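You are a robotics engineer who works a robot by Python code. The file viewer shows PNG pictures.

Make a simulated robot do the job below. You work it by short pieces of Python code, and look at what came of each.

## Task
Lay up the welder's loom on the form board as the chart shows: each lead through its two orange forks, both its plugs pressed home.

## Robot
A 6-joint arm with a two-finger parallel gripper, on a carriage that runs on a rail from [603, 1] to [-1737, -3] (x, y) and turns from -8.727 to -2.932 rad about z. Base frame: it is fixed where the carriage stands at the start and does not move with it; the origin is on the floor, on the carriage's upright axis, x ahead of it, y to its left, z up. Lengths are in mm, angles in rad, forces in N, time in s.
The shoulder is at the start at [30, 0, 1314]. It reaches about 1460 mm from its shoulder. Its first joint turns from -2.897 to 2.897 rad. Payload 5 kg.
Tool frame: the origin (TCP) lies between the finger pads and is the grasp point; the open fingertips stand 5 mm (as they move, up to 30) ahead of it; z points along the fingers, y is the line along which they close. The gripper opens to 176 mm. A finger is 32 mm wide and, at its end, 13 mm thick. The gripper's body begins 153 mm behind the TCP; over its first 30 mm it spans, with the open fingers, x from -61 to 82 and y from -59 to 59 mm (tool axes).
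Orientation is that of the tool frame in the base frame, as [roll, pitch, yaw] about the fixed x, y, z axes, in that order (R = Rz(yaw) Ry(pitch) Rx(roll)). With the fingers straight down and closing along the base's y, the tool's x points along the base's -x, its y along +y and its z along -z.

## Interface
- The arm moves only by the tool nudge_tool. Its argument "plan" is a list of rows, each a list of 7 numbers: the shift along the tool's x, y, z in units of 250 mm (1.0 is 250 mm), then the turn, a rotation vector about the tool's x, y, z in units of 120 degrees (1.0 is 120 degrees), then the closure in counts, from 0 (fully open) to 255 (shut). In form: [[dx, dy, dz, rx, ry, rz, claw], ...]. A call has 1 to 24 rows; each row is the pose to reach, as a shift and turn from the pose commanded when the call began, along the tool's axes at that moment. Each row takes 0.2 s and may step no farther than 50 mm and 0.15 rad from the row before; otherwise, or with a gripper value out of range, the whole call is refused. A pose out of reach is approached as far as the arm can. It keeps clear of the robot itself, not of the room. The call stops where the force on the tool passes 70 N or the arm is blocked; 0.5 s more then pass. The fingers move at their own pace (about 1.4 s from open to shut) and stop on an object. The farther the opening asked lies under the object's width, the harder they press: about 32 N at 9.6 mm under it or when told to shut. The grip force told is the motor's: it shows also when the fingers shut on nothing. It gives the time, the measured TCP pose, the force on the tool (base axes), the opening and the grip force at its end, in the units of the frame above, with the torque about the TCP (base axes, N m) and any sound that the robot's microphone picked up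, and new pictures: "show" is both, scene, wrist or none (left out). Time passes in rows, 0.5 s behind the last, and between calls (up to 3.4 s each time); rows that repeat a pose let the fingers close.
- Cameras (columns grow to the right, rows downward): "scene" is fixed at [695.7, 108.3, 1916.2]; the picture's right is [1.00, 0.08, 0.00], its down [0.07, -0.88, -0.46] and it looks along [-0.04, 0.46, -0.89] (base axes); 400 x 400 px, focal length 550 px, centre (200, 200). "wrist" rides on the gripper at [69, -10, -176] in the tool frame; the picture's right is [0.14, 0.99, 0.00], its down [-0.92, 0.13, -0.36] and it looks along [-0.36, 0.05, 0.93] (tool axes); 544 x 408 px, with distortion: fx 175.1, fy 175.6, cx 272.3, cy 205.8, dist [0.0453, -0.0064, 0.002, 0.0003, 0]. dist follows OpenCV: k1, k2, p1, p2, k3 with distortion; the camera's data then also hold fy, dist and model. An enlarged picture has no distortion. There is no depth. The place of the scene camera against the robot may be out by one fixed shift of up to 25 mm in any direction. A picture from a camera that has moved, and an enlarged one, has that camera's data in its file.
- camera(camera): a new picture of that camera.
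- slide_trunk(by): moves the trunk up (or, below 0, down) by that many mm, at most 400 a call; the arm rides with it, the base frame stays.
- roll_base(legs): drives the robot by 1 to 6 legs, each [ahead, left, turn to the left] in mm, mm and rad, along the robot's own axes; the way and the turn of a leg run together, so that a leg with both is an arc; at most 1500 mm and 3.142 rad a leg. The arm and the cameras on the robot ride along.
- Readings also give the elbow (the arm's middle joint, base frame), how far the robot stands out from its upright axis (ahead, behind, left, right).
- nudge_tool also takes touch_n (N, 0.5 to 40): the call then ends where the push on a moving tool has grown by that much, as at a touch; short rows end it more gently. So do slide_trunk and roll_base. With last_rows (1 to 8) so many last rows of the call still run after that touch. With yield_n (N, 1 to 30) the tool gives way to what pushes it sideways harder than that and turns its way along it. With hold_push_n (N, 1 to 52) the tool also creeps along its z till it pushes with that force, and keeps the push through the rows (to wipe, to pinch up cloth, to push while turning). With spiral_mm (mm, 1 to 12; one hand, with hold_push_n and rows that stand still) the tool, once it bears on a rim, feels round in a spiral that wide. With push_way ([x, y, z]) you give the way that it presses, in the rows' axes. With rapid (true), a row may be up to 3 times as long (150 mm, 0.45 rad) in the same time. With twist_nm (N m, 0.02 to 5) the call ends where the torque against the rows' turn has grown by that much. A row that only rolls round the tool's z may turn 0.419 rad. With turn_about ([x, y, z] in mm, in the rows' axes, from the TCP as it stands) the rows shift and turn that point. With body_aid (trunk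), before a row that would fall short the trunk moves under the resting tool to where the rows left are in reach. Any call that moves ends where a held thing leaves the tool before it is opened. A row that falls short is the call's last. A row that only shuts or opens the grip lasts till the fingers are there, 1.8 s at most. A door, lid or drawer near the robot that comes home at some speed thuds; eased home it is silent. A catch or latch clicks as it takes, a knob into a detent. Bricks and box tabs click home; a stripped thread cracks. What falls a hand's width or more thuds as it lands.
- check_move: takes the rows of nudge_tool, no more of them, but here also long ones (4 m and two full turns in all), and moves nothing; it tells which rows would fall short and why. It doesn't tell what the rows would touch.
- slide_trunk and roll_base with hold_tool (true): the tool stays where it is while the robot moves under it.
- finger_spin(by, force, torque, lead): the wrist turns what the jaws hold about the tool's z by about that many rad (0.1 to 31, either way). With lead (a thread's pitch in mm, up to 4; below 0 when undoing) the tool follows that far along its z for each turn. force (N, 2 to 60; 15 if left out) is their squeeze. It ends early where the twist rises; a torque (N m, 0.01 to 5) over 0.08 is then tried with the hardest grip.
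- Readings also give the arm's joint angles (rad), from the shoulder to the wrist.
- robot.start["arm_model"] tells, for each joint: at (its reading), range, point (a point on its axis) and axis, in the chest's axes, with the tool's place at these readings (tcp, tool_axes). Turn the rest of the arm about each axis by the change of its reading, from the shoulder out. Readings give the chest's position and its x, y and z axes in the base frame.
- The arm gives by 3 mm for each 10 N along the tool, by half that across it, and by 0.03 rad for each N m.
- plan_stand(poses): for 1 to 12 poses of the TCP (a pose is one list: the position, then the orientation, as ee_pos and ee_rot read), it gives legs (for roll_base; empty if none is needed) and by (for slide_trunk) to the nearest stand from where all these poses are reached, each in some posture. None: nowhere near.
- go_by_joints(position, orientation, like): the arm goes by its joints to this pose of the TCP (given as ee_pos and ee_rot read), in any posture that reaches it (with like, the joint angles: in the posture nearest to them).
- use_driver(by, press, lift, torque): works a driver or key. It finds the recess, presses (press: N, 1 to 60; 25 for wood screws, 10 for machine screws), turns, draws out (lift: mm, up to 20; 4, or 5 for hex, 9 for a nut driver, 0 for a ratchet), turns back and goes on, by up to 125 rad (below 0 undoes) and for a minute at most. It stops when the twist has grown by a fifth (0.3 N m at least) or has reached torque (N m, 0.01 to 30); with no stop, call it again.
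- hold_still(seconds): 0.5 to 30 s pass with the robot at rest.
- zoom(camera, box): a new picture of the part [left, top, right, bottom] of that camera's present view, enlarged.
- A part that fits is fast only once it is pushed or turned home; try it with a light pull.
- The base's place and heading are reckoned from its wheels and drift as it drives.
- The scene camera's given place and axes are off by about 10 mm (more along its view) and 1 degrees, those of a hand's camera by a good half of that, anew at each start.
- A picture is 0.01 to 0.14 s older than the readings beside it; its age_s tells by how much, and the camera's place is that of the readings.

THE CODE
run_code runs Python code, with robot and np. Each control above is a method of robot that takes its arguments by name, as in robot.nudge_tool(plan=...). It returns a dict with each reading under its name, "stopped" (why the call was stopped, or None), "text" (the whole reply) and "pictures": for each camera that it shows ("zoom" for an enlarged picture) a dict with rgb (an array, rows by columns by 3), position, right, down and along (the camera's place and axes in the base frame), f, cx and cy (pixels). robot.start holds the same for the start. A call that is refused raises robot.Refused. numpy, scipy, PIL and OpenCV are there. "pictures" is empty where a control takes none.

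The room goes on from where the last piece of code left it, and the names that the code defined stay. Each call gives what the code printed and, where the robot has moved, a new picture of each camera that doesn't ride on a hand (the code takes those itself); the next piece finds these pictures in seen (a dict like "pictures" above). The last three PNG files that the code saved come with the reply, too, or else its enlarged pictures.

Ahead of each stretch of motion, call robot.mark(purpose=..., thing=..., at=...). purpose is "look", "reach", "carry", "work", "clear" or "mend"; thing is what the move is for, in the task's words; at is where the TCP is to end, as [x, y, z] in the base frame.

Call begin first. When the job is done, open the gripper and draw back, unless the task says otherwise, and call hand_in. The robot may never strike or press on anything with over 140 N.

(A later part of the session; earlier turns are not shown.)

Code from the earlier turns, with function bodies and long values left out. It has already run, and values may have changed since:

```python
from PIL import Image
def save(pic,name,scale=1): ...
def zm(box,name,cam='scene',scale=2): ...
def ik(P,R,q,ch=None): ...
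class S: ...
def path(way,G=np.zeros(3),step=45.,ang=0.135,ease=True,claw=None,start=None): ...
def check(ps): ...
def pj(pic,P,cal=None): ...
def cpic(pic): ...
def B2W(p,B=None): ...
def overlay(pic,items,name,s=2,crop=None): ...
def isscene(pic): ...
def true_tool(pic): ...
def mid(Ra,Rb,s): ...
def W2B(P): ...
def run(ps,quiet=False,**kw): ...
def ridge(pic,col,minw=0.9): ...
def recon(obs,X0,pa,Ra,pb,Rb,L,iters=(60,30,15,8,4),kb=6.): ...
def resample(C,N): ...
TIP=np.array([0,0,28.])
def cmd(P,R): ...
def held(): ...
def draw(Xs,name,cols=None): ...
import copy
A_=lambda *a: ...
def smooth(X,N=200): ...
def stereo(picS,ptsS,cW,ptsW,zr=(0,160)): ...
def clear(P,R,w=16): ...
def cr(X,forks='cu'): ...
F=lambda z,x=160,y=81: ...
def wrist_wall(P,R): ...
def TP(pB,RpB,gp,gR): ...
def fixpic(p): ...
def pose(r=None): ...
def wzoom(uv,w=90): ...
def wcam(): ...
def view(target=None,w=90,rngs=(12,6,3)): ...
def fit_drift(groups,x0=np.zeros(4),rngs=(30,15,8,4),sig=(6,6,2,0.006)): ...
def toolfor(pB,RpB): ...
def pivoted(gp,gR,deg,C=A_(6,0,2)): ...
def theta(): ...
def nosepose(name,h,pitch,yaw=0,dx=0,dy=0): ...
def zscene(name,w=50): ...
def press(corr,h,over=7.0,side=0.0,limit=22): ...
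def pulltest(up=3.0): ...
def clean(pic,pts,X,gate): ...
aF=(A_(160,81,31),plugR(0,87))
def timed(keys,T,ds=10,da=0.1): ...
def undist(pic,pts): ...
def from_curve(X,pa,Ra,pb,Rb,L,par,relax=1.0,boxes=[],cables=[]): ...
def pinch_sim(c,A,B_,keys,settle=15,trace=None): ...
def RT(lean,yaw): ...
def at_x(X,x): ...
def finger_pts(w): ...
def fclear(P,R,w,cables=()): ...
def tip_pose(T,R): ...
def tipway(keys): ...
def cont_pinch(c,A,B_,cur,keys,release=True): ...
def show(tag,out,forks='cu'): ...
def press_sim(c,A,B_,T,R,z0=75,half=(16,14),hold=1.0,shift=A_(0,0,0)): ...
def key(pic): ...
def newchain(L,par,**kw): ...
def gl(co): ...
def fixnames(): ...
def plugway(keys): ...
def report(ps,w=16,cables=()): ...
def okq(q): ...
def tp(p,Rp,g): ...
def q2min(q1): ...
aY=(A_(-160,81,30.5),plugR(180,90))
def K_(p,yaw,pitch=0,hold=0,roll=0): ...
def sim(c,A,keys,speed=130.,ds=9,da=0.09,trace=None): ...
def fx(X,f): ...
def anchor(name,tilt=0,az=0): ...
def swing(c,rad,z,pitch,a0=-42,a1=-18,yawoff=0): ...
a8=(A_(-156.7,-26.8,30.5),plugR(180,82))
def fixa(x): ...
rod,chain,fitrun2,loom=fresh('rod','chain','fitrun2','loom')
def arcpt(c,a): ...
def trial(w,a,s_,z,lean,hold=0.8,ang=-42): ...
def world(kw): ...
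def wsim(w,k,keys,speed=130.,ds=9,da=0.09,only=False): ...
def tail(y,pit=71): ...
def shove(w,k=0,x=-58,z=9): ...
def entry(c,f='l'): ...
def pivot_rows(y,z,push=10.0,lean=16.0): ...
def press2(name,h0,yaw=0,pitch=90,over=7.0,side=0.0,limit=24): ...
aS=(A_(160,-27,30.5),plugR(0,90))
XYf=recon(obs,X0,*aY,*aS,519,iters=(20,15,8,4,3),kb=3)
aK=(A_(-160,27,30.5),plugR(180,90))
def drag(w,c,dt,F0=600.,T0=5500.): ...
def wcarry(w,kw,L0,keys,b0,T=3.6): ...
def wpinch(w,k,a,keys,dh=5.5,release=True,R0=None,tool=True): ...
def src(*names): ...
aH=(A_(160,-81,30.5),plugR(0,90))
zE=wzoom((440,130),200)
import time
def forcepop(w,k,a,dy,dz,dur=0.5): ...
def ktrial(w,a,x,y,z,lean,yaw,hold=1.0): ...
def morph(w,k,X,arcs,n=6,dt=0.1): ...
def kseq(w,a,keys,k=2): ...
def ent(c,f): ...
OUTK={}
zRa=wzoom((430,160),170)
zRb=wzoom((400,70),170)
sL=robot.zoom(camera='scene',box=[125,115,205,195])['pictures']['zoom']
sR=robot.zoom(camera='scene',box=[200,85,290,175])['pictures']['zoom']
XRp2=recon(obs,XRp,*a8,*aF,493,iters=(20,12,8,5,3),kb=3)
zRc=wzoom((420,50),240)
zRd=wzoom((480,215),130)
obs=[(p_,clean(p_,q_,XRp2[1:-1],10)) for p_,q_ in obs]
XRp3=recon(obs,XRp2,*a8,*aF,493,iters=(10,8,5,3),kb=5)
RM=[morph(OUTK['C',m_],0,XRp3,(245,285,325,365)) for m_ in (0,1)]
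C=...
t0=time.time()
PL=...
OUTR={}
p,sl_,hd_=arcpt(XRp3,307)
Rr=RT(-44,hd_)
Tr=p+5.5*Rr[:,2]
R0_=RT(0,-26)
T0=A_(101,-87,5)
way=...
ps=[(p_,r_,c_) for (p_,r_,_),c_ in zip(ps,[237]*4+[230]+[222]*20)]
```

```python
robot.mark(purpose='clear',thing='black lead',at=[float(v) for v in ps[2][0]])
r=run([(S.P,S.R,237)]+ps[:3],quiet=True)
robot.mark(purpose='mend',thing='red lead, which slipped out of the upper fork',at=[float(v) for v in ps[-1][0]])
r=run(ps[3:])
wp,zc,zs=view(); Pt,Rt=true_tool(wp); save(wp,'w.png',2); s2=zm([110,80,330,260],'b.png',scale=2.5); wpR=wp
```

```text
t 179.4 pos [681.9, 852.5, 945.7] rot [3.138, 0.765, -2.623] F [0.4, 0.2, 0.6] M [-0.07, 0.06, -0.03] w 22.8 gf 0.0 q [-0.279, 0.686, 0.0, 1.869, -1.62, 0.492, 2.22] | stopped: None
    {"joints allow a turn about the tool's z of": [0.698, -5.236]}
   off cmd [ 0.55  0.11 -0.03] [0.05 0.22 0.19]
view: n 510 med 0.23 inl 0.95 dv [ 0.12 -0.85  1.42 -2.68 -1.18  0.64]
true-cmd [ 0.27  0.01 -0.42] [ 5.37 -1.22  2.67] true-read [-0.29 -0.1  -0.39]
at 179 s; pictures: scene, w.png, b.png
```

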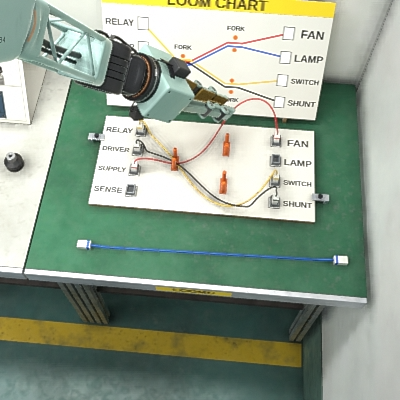

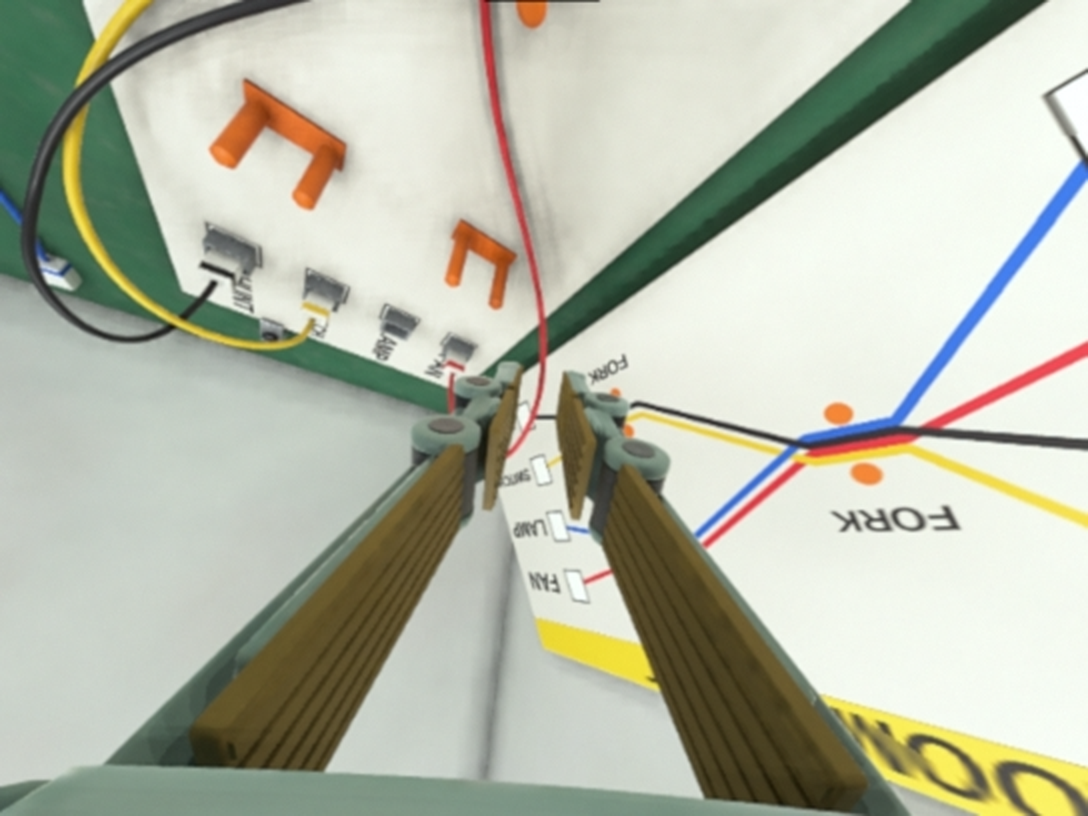

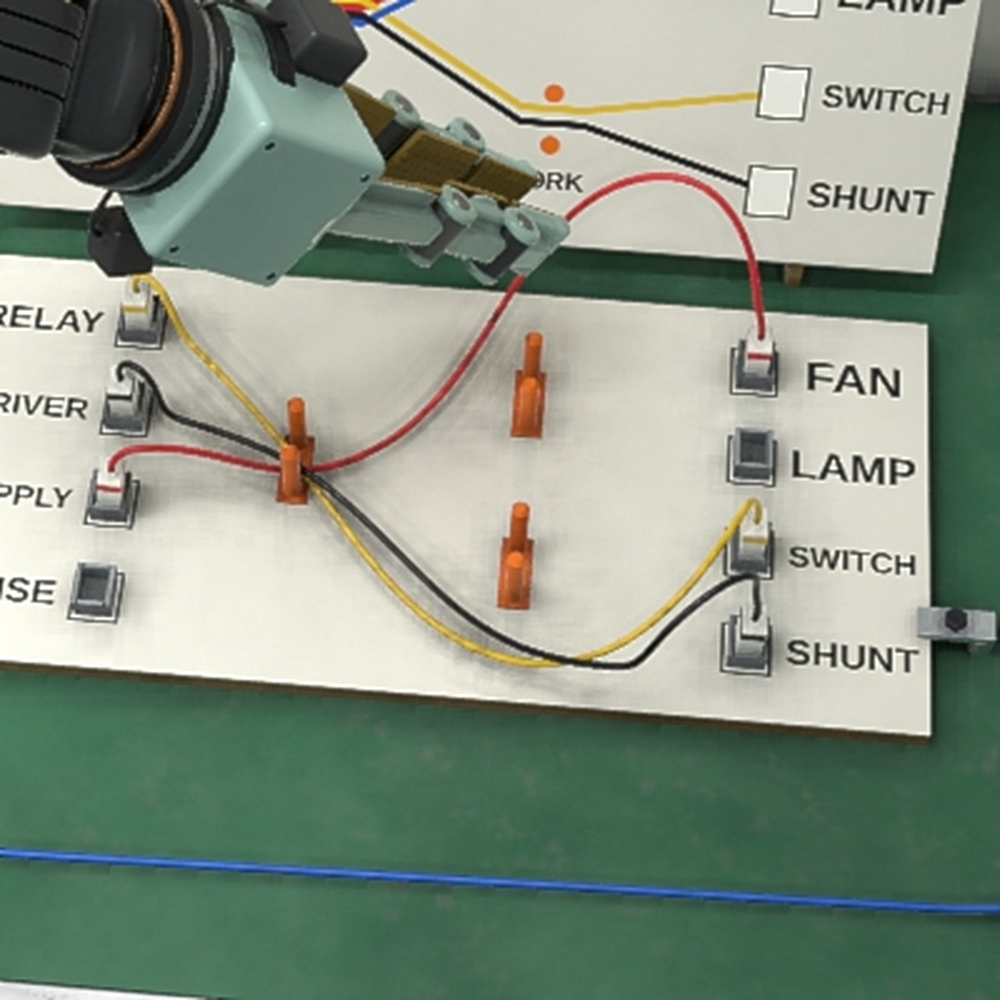

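```python
fixnames()
zRe=wzoom((265,150),150); zRf=wzoom((255,50),130)
sR2=robot.zoom(camera='scene',box=[200,85,290,175])['pictures']['zoom']; sL2=robot.zoom(camera='scene',box=[125,115,215,205])['pictures']['zoom']
obs=[(zRe,ridge(zRe,'red',1.0)),(zRf,ridge(zRf,'red',1.0)),(sR2,ridge(sR2,'red',0.8)),(sL2,ridge(sL2,'red',0.8))]
obs=[(p_,clean(p_,q_,XRp3[1:-1],10)) for p_,q_ in obs]
XRp4=recon(obs,XRp3,*a8,*aF,493,iters=(8,5,3),kb=5); print(cr(XRp4,'cu'))
for X in (XRp3,XRp4):
    Q=(B2W(smooth(X))-Pt)@Rt; k=(abs(Q[:,0])<22)&(Q[:,2]<80); print(Q[k][::3].round(1))
overlay(zRe,[(pj(zRe,B2W(smooth(XRp4))),(0,255,255)),(pj(zRe,B2W(smooth(XRp3))),(0,255,0))],'b.png',2)
# keep views of yellow and black from here
zYa=wzoom((90,85),200); zYb=wzoom((100,140),160); sY=robot.zoom(camera='scene',box=[165,140,285,260])['pictures']['zoom']
```

```text
{'c': [(-7.4, 13.0)], 'u': [(53.8, 64.2)]}
[[ 19.9  -2.8  53.7]
 [ 12.5  -2.2  52.7]
 [  5.   -2.1  52.1]
 [ -2.5  -1.9  52.1]
 [-10.   -2.   51.9]
 [-17.5  -2.7  51.7]]
[[ 20.2  -0.3  55.4]
 [ 12.9   0.5  54.5]
 [  5.5   1.   53.7]
 [ -1.9   1.1  53.1]
 [ -9.4   0.7  52.8]
 [-16.8  -0.   52.7]]
at 179 s; pictures: b.png
```

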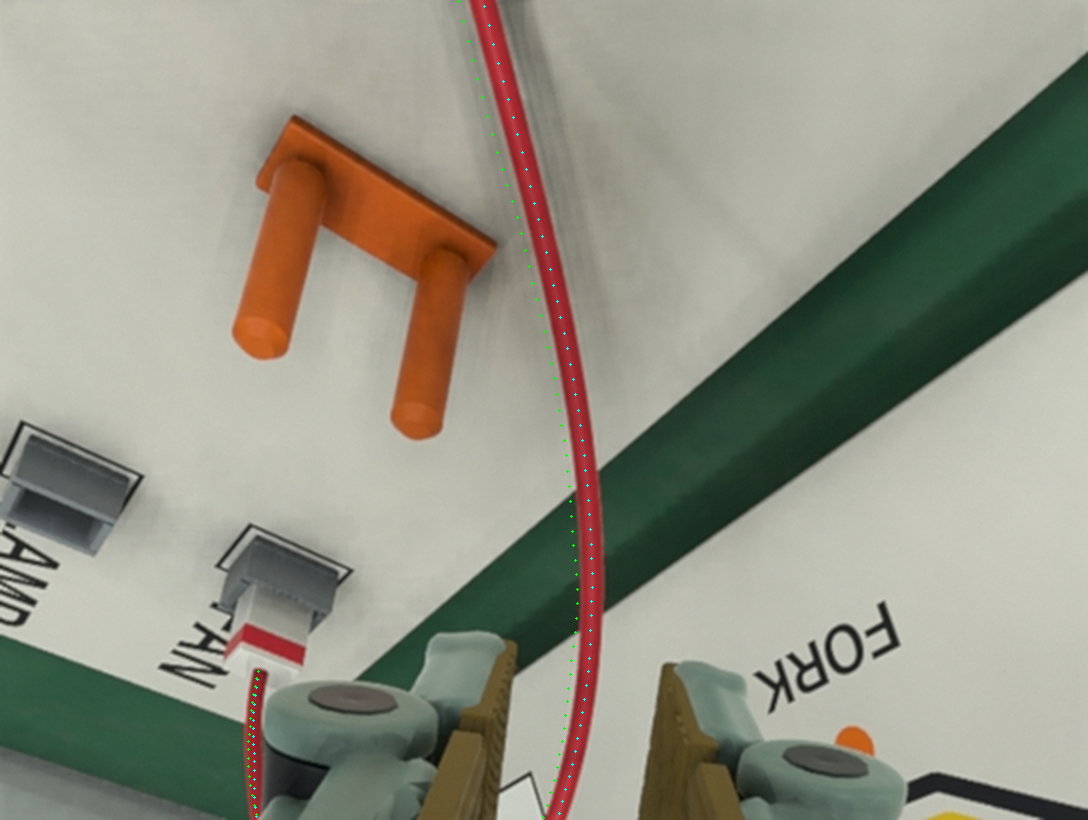

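```python
S.off=(A_(0.8,-0.5,0.3),np.eye(3))
P1=S.P+31.5*S.R[:,2]+0.6*S.R[:,1]
ps=path([(P1,S.R)],step=18,claw=228)
robot.mark(purpose='mend',thing='pinch the red lead',at=[float(v) for v in P1])
r=run(ps+[(P1,S.R,255)]*2)
if 1.5<r['width']<6:
    kK=[(A_(59,82,77),RT(-43,27)),(A_(68,60,71),RT(-38,24)),(A_(76,58,61),RT(-33,23))]
    ps=path(tipway(kK),G=TIP,step=16,ang=0.11); assert check(ps).startswith('every')
    robot.mark(purpose='mend',thing='red lead over the upper fork',at=[float(v) for v in ps[-1][0]])
    r=run(ps)
wp,zc,zs=view(); Pt,Rt=true_tool(wp); print(W2B(Pt+Rt@TIP)); save(wzoom((275,150),200),'a.png',2); s2=zm([150,80,300,230],'b.png',scale=2.5)
```

```text
t 181.1 pos [701.4, 862.1, 922.7] rot [3.14, 0.766, -2.624] F [0.2, -0.5, 0.6] M [0.0, 0.02, 0.0] w 2.8 gf 32.0 q [-0.258, 0.73, 0.0, 1.834, -1.648, 0.483, 2.238] | stopped: None
    {'mean force': [-0.16, -0.3, -0.13], "joints allow a turn about the tool's z of": [0.698, -5.236]}
   off cmd [ 1.34 -1.64 -0.37] [0.   0.13 0.06]
t 182.8 pos [723.6, 814.3, 917.3] rot [-3.141, 0.579, -2.737] F [2.0, 1.0, -0.1] M [0.01, -0.04, 0.02] w 2.8 gf 31.4 q [-0.188, 0.703, 0.0, 1.785, -1.094, 0.445, 1.738] | stopped: None
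    {"joints allow a turn about the tool's z of": [1.222, -4.712]}
   off cmd [ 0.87 -1.94 -0.29] [ 0.04 -0.17  0.09]
view: n 200 med 0.24 inl 0.95 dv [ 1.32  0.88 -0.14  1.74 -2.41 -2.32]
true-cmd [ 1.5  -1.53  0.42] [ 0.84 -4.1   1.11] true-read [0.63 0.41 0.72]
[76.79 57.   61.18]
at 183 s; pictures: scene, a.png, b.png
```

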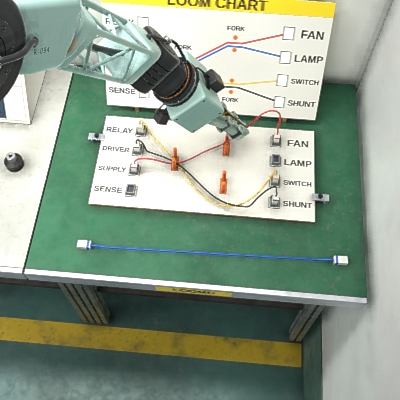

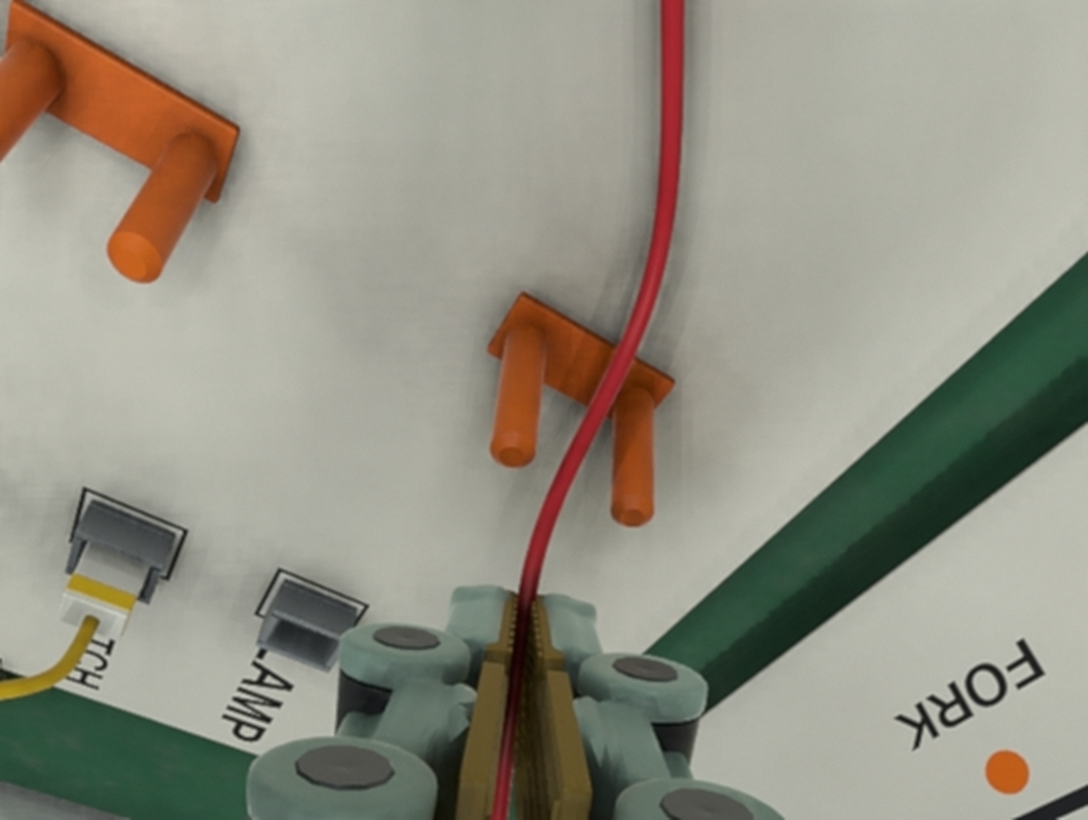

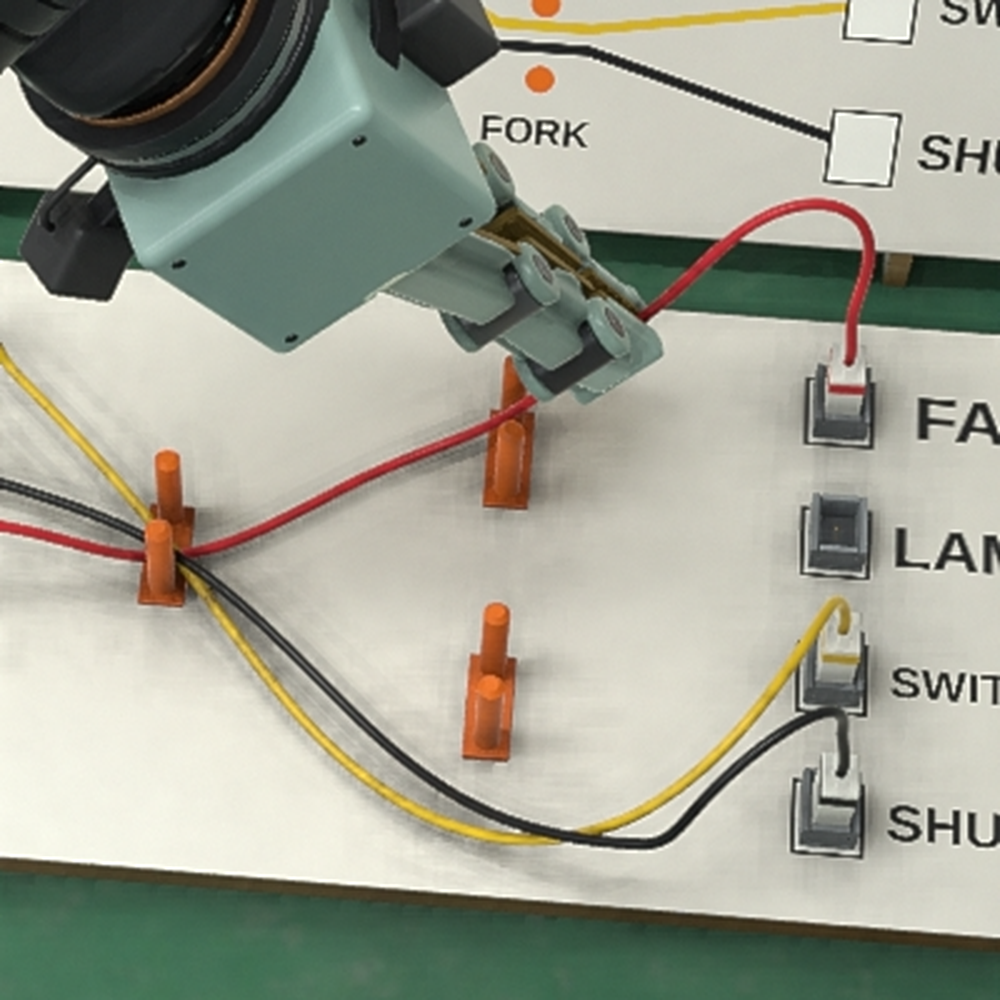

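```python
S.off=(A_(1.2,-1.4,0.6),np.eye(3))
kK=[(A_(88,63,43),RT(-23,22)),(A_(100,67,22),RT(-10,20)),(A_(106,70,3),RT(0,19))]
ps=path(tipway(kK),G=TIP,step=14,ang=0.11); assert check(ps).startswith('every'); print([clear(p_,r_,4)['chart'] for p_,r_,c_ in ps])
robot.mark(purpose='mend',thing='press the red lead down into the upper fork',at=[float(v) for v in ps[-1][0]])
r=run(ps)
wp,zc,zs=view(); Pt,Rt=true_tool(wp); print(W2B(Pt+Rt@TIP)); save(wp,'w.png',2); s2=zm([190,80,310,200],'b.png',scale=2.5); wpR2=wp
```

```text
[81, 73, 66, 60, 56, 54, 50]
t 184.7 pos [768.1, 833.9, 864.8] rot [3.135, 0.001, -2.811] F [-0.4, 0.5, 0.1] M [0.01, 0.02, 0.05] w 2.8 gf 31.7 q [-0.016, 0.92, 0.0, 1.276, 0.007, 0.942, 0.675] | stopped: None
    {"joints allow a turn about the tool's z of": [2.269, -3.665]}
   off cmd [ 1.76 -1.26  0.99] [ 0.38  0.07 -0.13]
view: n 119 med 0.13 inl 0.86 dv [ 1.04  0.27 -0.18  0.83 -3.02  1.1 ]
true-cmd [ 2.52 -1.9   0.27] [ 7.6   2.7  -2.84] true-read [ 0.76 -0.64 -0.72]
[107.24  69.71   2.67]
at 185 s; pictures: scene, w.png, b.png
```

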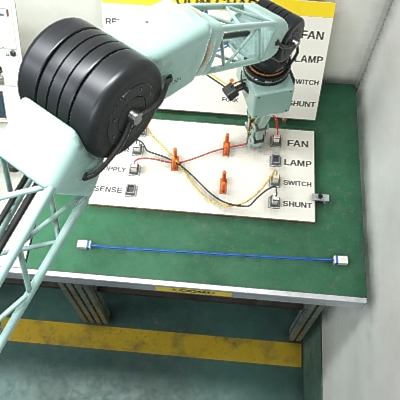

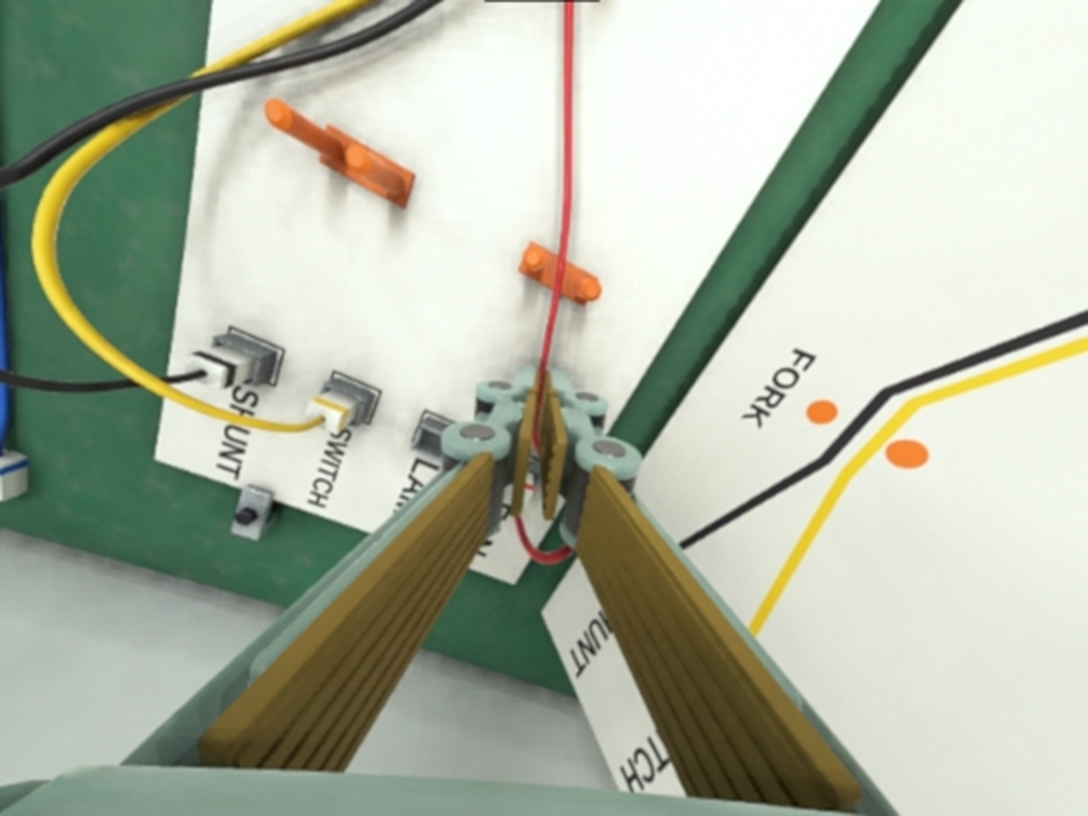

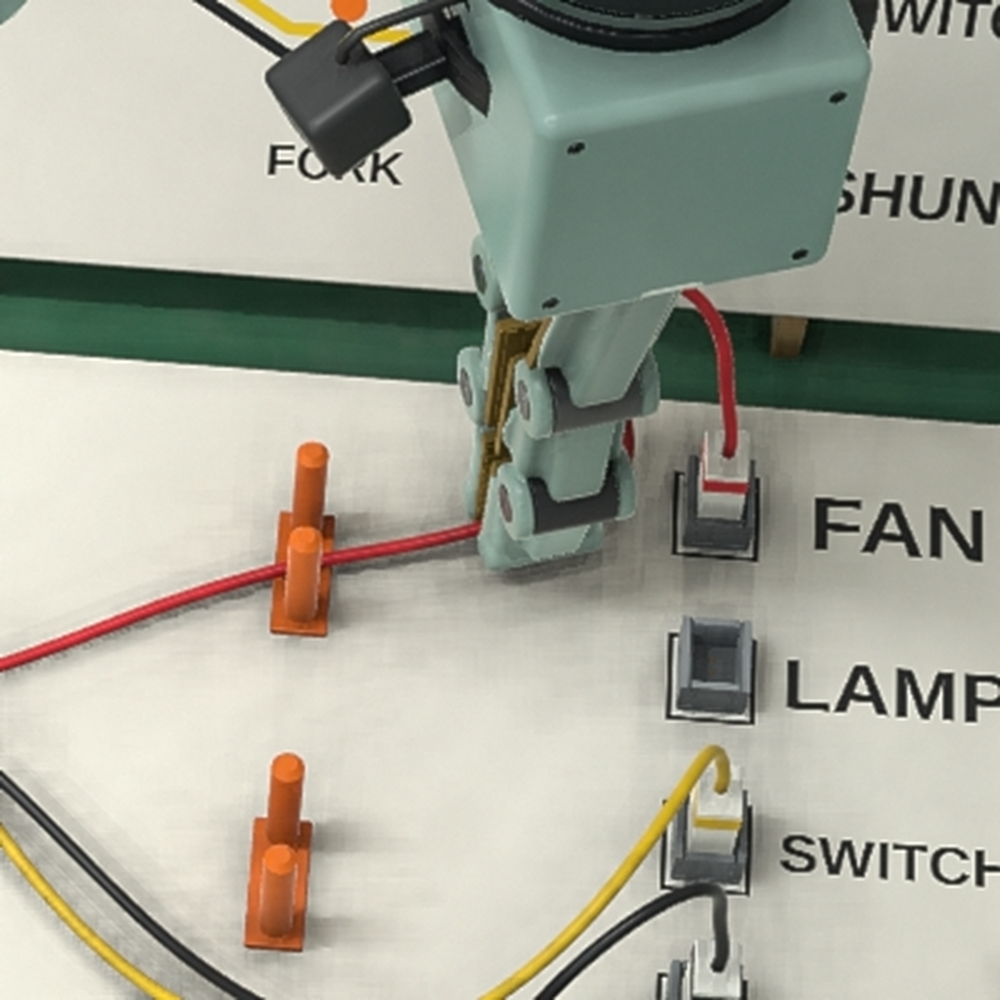

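```python
print(clear(S.P+S.off[0],S.R,56))
robot.mark(purpose='clear',thing='red lead',at=[float(v) for v in S.P])
r=run([(S.P,S.R,176)])
wp,zc,zs=view(); Pt,Rt=true_tool(wp); save(wzoom((272,215),220),'a.png',2); s2=zm([200,80,310,190],'b.png',scale=2.5); wpR3=wp
```

```text
{'chart': 30, 'wall': 151, 'posts': 41, 'board': 3, 'table': 15}
t 185.9 pos [768.2, 833.9, 865.3] rot [3.137, -0.001, -2.812] F [-0.6, 0.7, 0.0] M [-0.01, 0.0, -0.01] w 54.9 gf 0.1 q [-0.016, 0.92, 0.0, 1.274, 0.007, 0.946, 0.675] | stopped: None
    {'mean force': [-0.12, 0.05, -0.05], "joints allow a turn about the tool's z of": [2.269, -3.665]}
   off cmd [ 1.86 -1.26  1.49] [ 0.23  0.14 -0.19]
view: n 127 med 0.22 inl 0.99 dv [ 2.08  0.97 -0.74  1.17 -6.29 -0.21]
true-cmd [ 1.98 -1.22  1.09] [ 0.62  1.43 -4.14] true-read [ 0.12  0.04 -0.4 ]
at 186 s; pictures: scene, a.png, b.png
```

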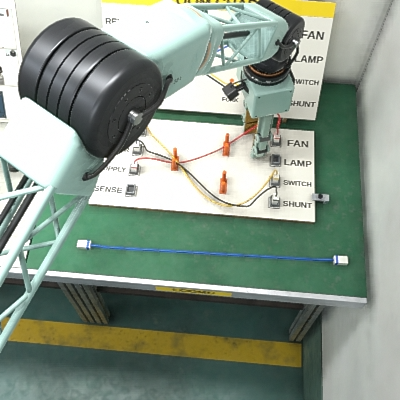

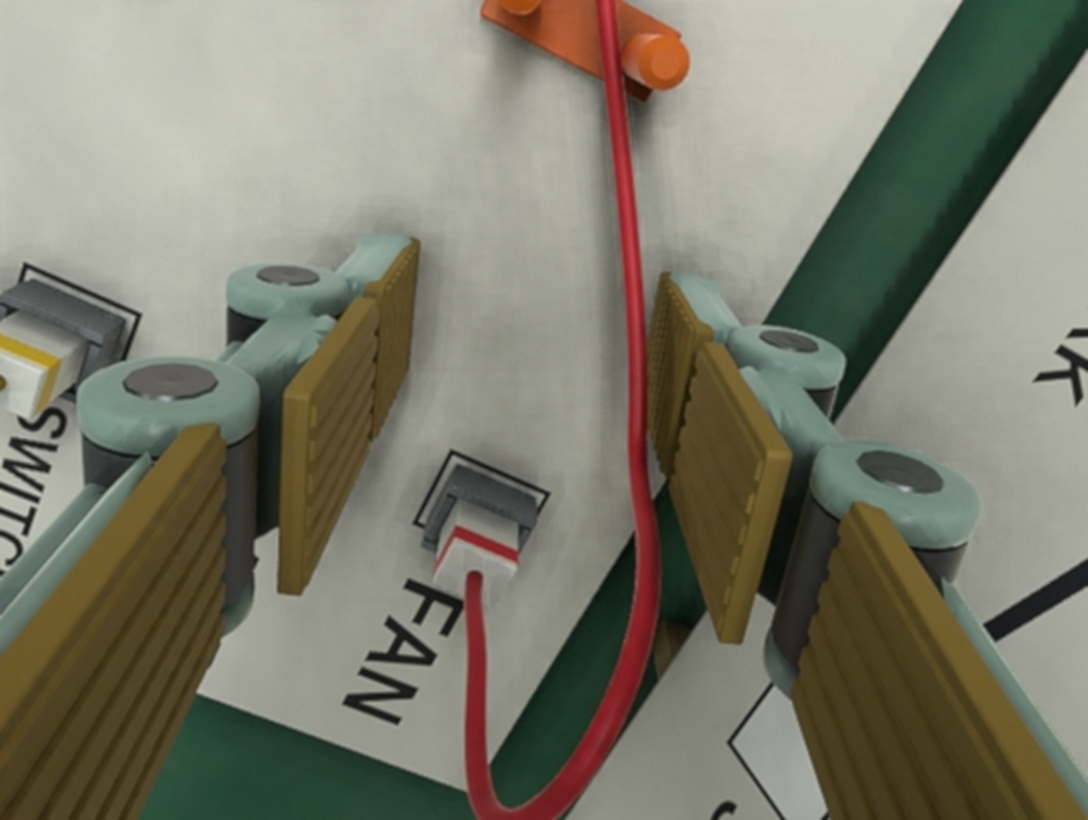

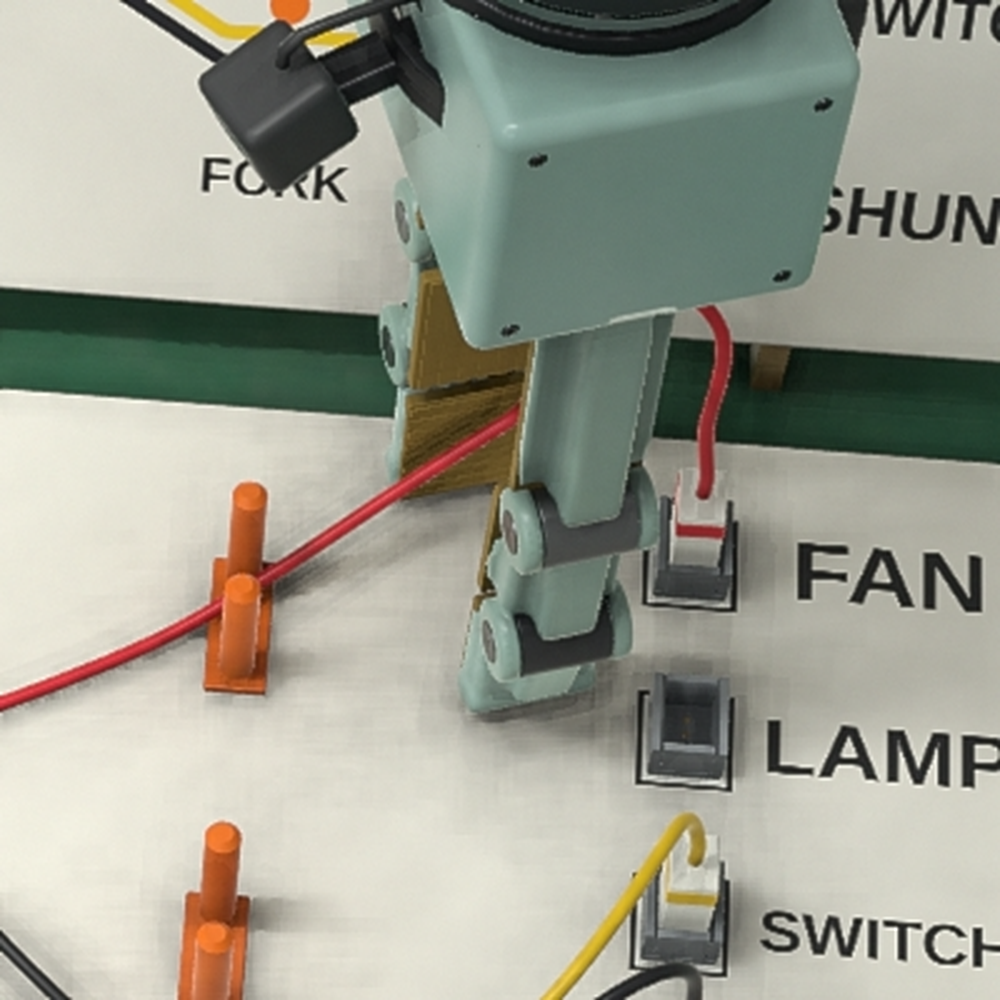

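```python
fixnames(); t0=time.time()
zYc=wzoom((110,60),220); zYd=wzoom((90,170),180); sY2=robot.zoom(camera='scene',box=[165,140,285,260])['pictures']['zoom']; sY3=robot.zoom(camera='scene',box=[125,115,215,205])['pictures']['zoom']
def kmask(pic):
    a=pic['rgb'].astype(float); return (a.max(2)<85)&(np.ptp(a,axis=2)<22)
Y0=resample(smooth(np.array([(-160,81,30.5),(-157,79,46),(-140,62,42),(-105,32,25),(-70,3,14),(-35,-40,5),(0,-85,8),(40,-118,25),(80,-128,55),(120,-105,82),(148,-62,85),(158,-35,58),(160,-27,30.5)],float)),51)
K0=resample(smooth(np.array([(-160,27,30.5),(-157,26,46),(-135,17,30),(-105,8,17),(-70,-3,20),(-35,-35,18),(0,-73,20),(40,-110,35),(80,-135,58),(115,-135,80),(145,-112,88),(157,-90,62),(160,-81,30.5)],float)),51)
def fitlead(pics,col,X,a,b,L,gates=(22,8),kb=3):
    for g in gates:
        obs=[(p_,clean(p_,ridge(p_,kmask(p_) if col=='black' else col,0.8 if isscene(p_) else 1.5),X[2:-2],g)) for p_ in pics]
        obs=[o for o in obs if len(o[1])>5]
        X=recon(obs,X,*a,*b,L,iters=(g,g*.6,max(g*.35,3)),kb=kb)
    return X
XY2=fitlead([zYa,zYb,zYc,zYd,sY2,sY3],'yellow',Y0,aY,aS,519); XK2=fitlead([zYa,zYb,zYc,zYd,sY2,sY3],'black',K0,aK,aH,492,gates=(14,6))
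print(cr(XY2,'cl'),cr(XK2,'cl'),time.time()-t0)
draw([XY2,XK2],'a.png',['gold','black'])
out=Image.new('RGB',(1500,1000))
for i,p_ in enumerate((zYa,zYc,zYd)): out.paste(overlay(p_,[(pj(p_,B2W(smooth(XY2))),(255,0,0)),(pj(p_,B2W(smooth(XK2))),(0,255,255))],None,2).resize((500,375)),(500*i,0))
for i,p_ in enumerate((sY2,sY3)): out.paste(overlay(p_,[(pj(p_,B2W(smooth(XY2))),(255,0,0)),(pj(p_,B2W(smooth(XK2))),(0,255,255))],None,2).resize((620,620)),(620*i,378))
out.save('b.png')
```

```text
{'c': [(-7.7, 35.6)], 'l': [(-56.3, 19.0)]} {'c': [(-28.1, 56.2)], 'l': [(-71.2, 62.8)]} 31.368671655654907
at 186 s; pictures: a.png, b.png
```

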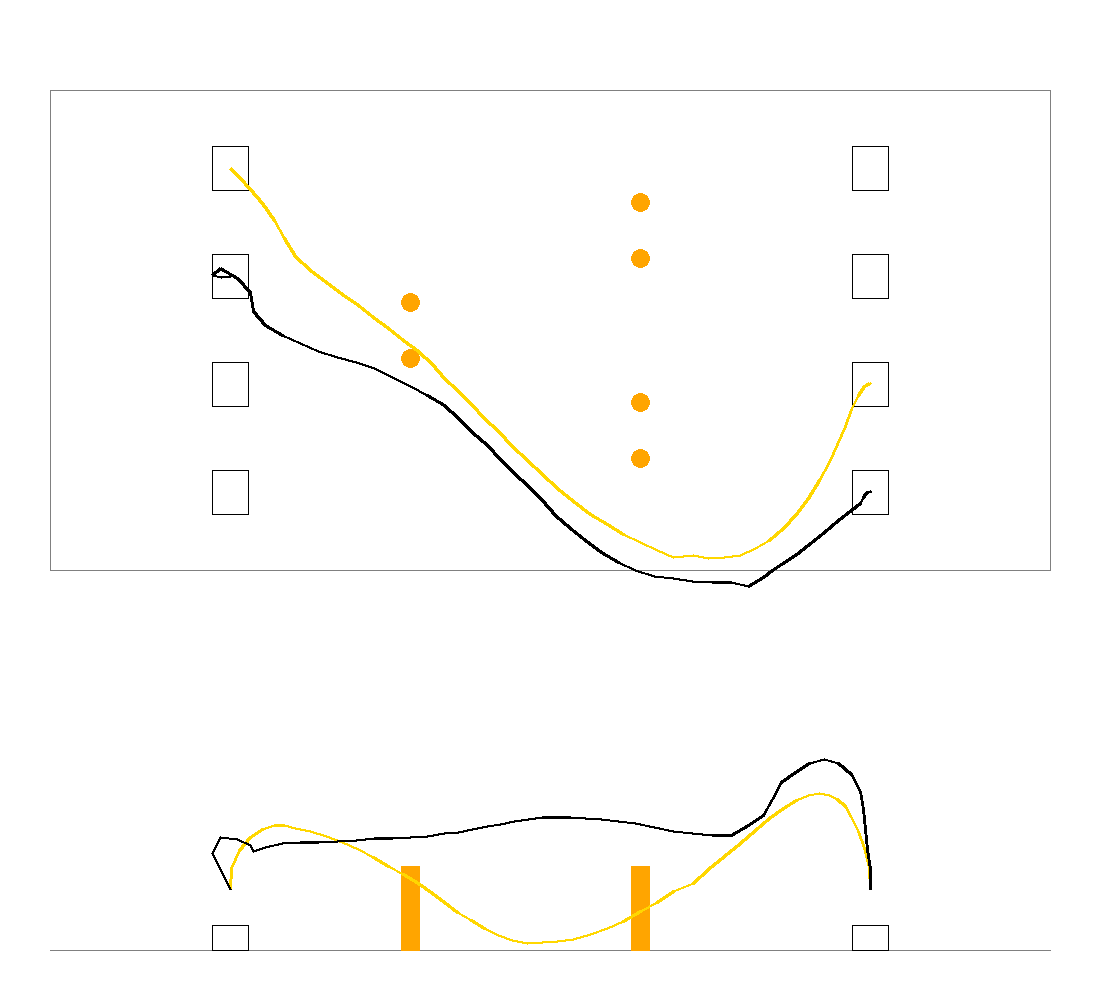

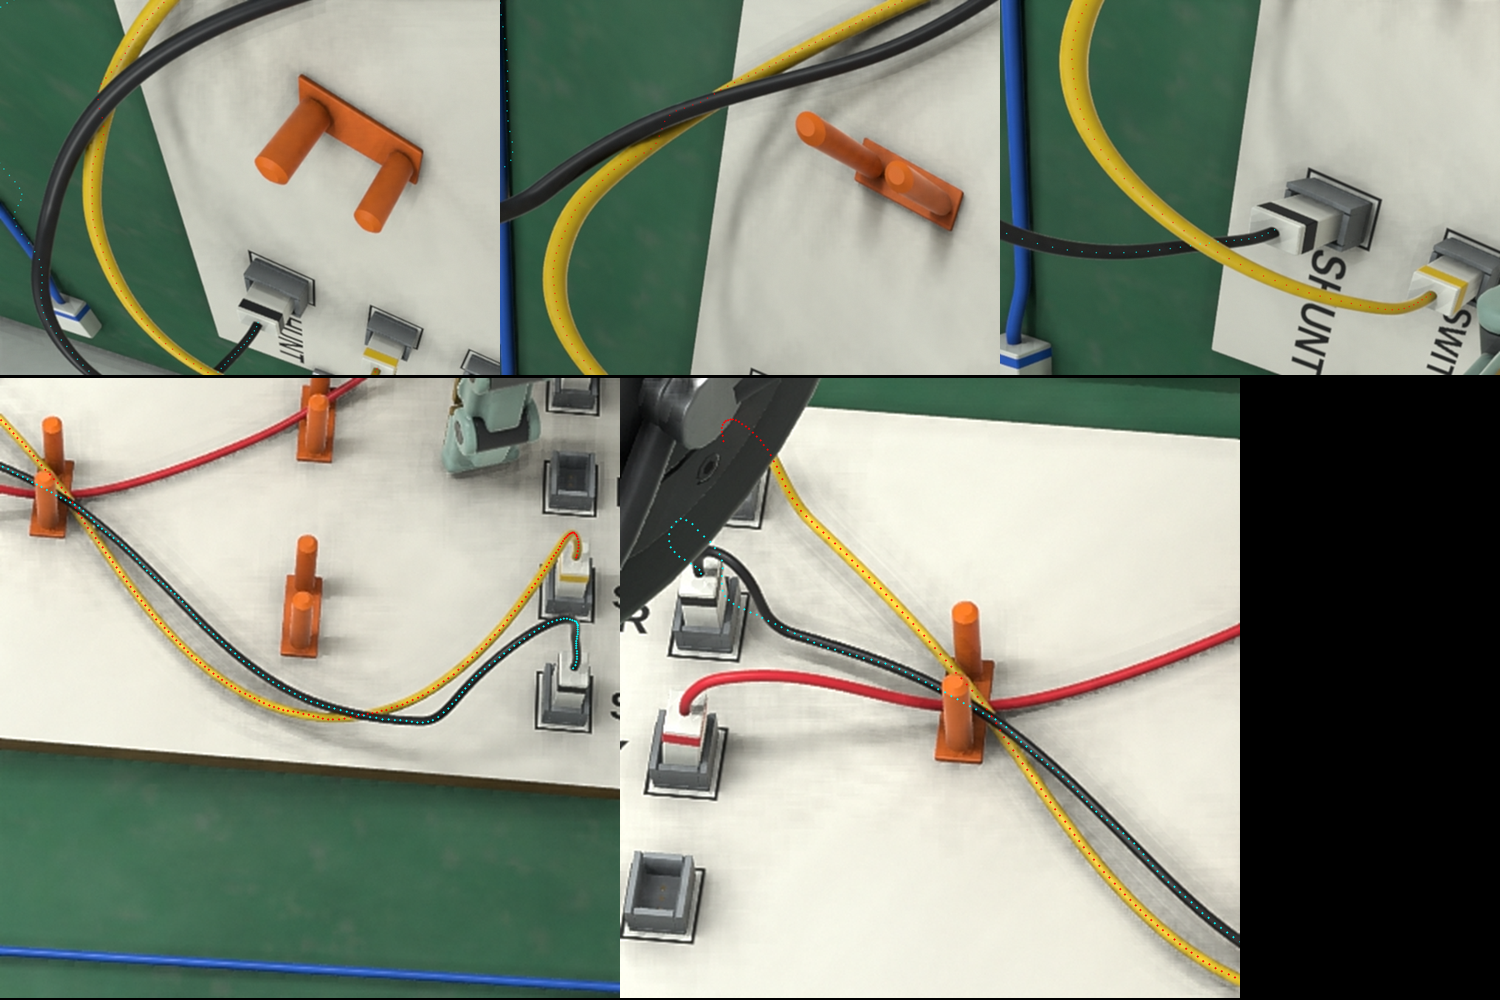

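```python
fixnames()
def spts(pic,col,X,g): 
    p=clean(pic,ridge(pic,kmask(pic) if col=='black' else col,0.8),X,g); return p[np.argsort(p[:,0])]
pK_=spts(sY2,'black',XK2[12:46],4); pY_=spts(sY2,'yellow',XY2[12:46],4)
for nm,pp_,col in (('K',pK_,'black'),('Y',pY_,'yellow')):
    for z_ in (zYa,zYc):
        pw_=ridge(z_,kmask(z_) if col=='black' else col,3.0)
        s_=stereo(sY2,pp_[::12],cpic(z_),pw_,zr=(0,110)); print(nm,len(pw_)); print(s_.round().tolist())
```

```text
K 1009
[[3.0, -65.0, 16.0], [10.0, -73.0, 17.0], [15.0, -77.0, 14.0], [21.0, -82.0, 16.0], [28.0, -89.0, 20.0], [36.0, -92.0, 17.0], [44.0, -101.0, 26.0], [51.0, -106.0, 29.0], [59.0, -108.0, 29.0], [65.0, -112.0, 34.0], [73.0, -117.0, 41.0], [78.0, -119.0, 44.0], [84.0, -121.0, 47.0], [91.0, -122.0, 48.0], [99.0, -125.0, 55.0], [105.0, -123.0, 62.0], [111.0, -121.0, 74.0], [116.0, -117.0, 83.0], [122.0, -112.0, 89.0], [135.0, -76.0, 38.0], [140.0, -75.0, 46.0], [146.0, -78.0, 62.0]]
K 689
[[-19.0, -42.0, 8.0], [-10.0, -50.0, 6.0], [-6.0, -54.0, 6.0], [-1.0, -58.0, 6.0], [3.0, -60.0, 8.0], [10.0, -71.0, 14.0], [15.0, -73.0, 8.0], [21.0, -78.0, 10.0], [28.0, -85.0, 13.0], [36.0, -92.0, 17.0], [44.0, -99.0, 21.0], [51.0, -104.0, 26.0], [65.0, -112.0, 34.0], [73.0, -116.0, 39.0], [78.0, -118.0, 42.0], [84.0, -120.0, 45.0], [99.0, -124.0, 54.0], [105.0, -123.0, 62.0]]
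Y 579
[[30.0, -99.0, 12.0], [47.0, -107.0, 19.0], [54.0, -110.0, 23.0], [79.0, -114.0, 41.0], [87.0, -114.0, 46.0], [93.0, -113.0, 52.0], [100.0, -111.0, 58.0], [105.0, -108.0, 62.0], [111.0, -104.0, 67.0], [118.0, -98.0, 71.0], [124.0, -92.0, 75.0], [128.0, -86.0, 76.0], [132.0, -79.0, 78.0], [149.0, -29.0, 29.0], [153.0, -26.0, 39.0]]
Y 625
[[-9.0, -67.0, 3.0], [-2.0, -74.0, 3.0], [10.0, -85.0, 5.0], [17.0, -89.0, 7.0], [24.0, -95.0, 8.0], [30.0, -99.0, 11.0], [39.0, -103.0, 15.0], [79.0, -114.0, 40.0], [87.0, -114.0, 46.0], [93.0, -113.0, 52.0], [100.0, -111.0, 58.0], [118.0, -98.0, 71.0], [124.0, -92.0, 75.0], [128.0, -86.0, 76.0]]
at 186 s; pictures: none, as the robot has not moved
```

```python
fixnames(); t0=time.time()
K0=resample(smooth(np.array([(-160,27,30.5),(-157,26,46),(-135,14,24),(-105,7,19),(-70,-5,20),(-45,-22,14),(-19,-42,8),(3,-61,9),(21,-79,11),(36,-92,17),(51,-104,26),(65,-112,34),(78,-118,42),(91,-122,48),(99,-125,55),(111,-121,74),(122,-112,89),(140,-100,95),(156,-86,70),(160,-81,30.5)],float)),51)
def recon2(obs,X0,a,b,L,iters,kb,zc_=None):
    X=recon(obs,X0,*a,*b,L,iters=iters,kb=kb); return X
obs=[(p_,clean(p_,ridge(p_,kmask(p_),0.8 if isscene(p_) else 3),K0[14:-2],7)) for p_ in (zYa,zYb,zYc,zYd,sY2)]
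XK2=recon(obs,K0,*aK,*aH,492,iters=(7,5,3),kb=2.5)
print(cr(XK2,'cl'))
def arcx(X,x,L): 
    C=resample(smooth(X),int(L)+1); i=np.nonzero((C[:-1,0]-x)*(C[1:,0]-x)<=0)[0][0]; return i
print('yellow arc at lower fork when in',arcx(XYf,45,519),'sim',arcx(OUTK['C',0][1].X,45,519),'black sim',arcx(OUTK['C',0][2].X,45,492))
for x in (50,60,70,80,90):
    ay,ak=arcx(XY2,x,519),arcx(XK2,x,492); print(x,ay,*[np.round(v) for v in arcpt(XY2,ay)],'|',ak,*[np.round(v) for v in arcpt(XK2,ak)])
def morph2(w,tg,n=6,dt=0.08,lift=0):
    w=copy.deepcopy(w); P={}
    for k,(X,arcs) in tg.items():
        c=w[k]; sa=(np.arange(len(c.Pprev))+1)*c.l/c.sub; Lc=c.l*c.n; C=resample(X,600); Lx=np.linalg.norm(np.diff(C,axis=0),axis=1).sum()
        idx=[int(np.argmin(abs(sa-a))) for a in arcs]; P[k]=(idx,c.Pprev[idx].copy(),np.array([C[int(round(np.clip((Lx-(Lc-sa[i]))/Lx,0,1)*599))] for i in idx]))
    for s_,h in ([(0,.25),(0,.5),(0,.75),(0,1)] if lift else [])+[(s_,1) for s_ in np.linspace(0,1,n+1)[1:]]+([(1,.66),(1,.33)] if lift else [])+[(1,0)]*2:
        for k,(idx,p0,t) in P.items(): w[k].pins=[(i,p+(q-p)*s_+[0,0,h*max(0,lift-p[2])*(abs(p[0]-45)<45)],np.eye(3)*0.02) for i,p,q in zip(idx,p0,t)]
        loom.step(w,dt)
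    for c in w: c.pins=[]
    return w
YM=[]
for m_ in (0,1):
    w=morph2(OUTR['A',m_],{1:(XY2,(290,350)),2:(XK2,(262,322))},lift=58)
    for dt in [0.1]*5+[1]*2: loom.step(w,dt)
    YM.append(w); print([fx(c.X,'cl') for c in w[1:]])
draw([XY2,XK2,YM[0][1].X,YM[0][2].X,YM[1][1].X,YM[1][2].X],'a.png',['gold','black','orange','gray','green','blue']); print(time.time()-t0)
```

```text
{'c': [(-12.1, 28.0)], 'l': [(-49.3, 22.4)]}
yellow arc at lower fork when in 273 sim 280 black sim 256
50 317 [  50. -108.   21.] -28.0 -24.0 | 283 [  49. -102.   25.] -21.0 -39.0
60 330 [  60. -113.   28.] -28.0 -12.0 | 297 [  59. -110.   30.] -26.0 -31.0
70 341 [  70. -113.   32.] -32.0 -5.0 | 310 [  69. -115.   37.] -29.0 -25.0
80 354 [  80. -114.   40.] -40.0 -2.0 | 322 [  79. -119.   42.] -32.0 -15.0
90 367 [  90. -114.   49.] -40.0 9.0 | 335 [  89. -120.   50.] -30.0 -16.0
['c[[4.6, 28.1]] l[[-53.4, 10.7]]', 'c[[-6.3, 29.2]] l[[-50.0, 14.6]]']
['c[[3.1, 26.3]] l[[-66.7, 19.2]]', 'c[[-5.5, 28.4]] l[[-65.8, 23.7]]']
10.388735055923462
at 186 s; pictures: a.png
```

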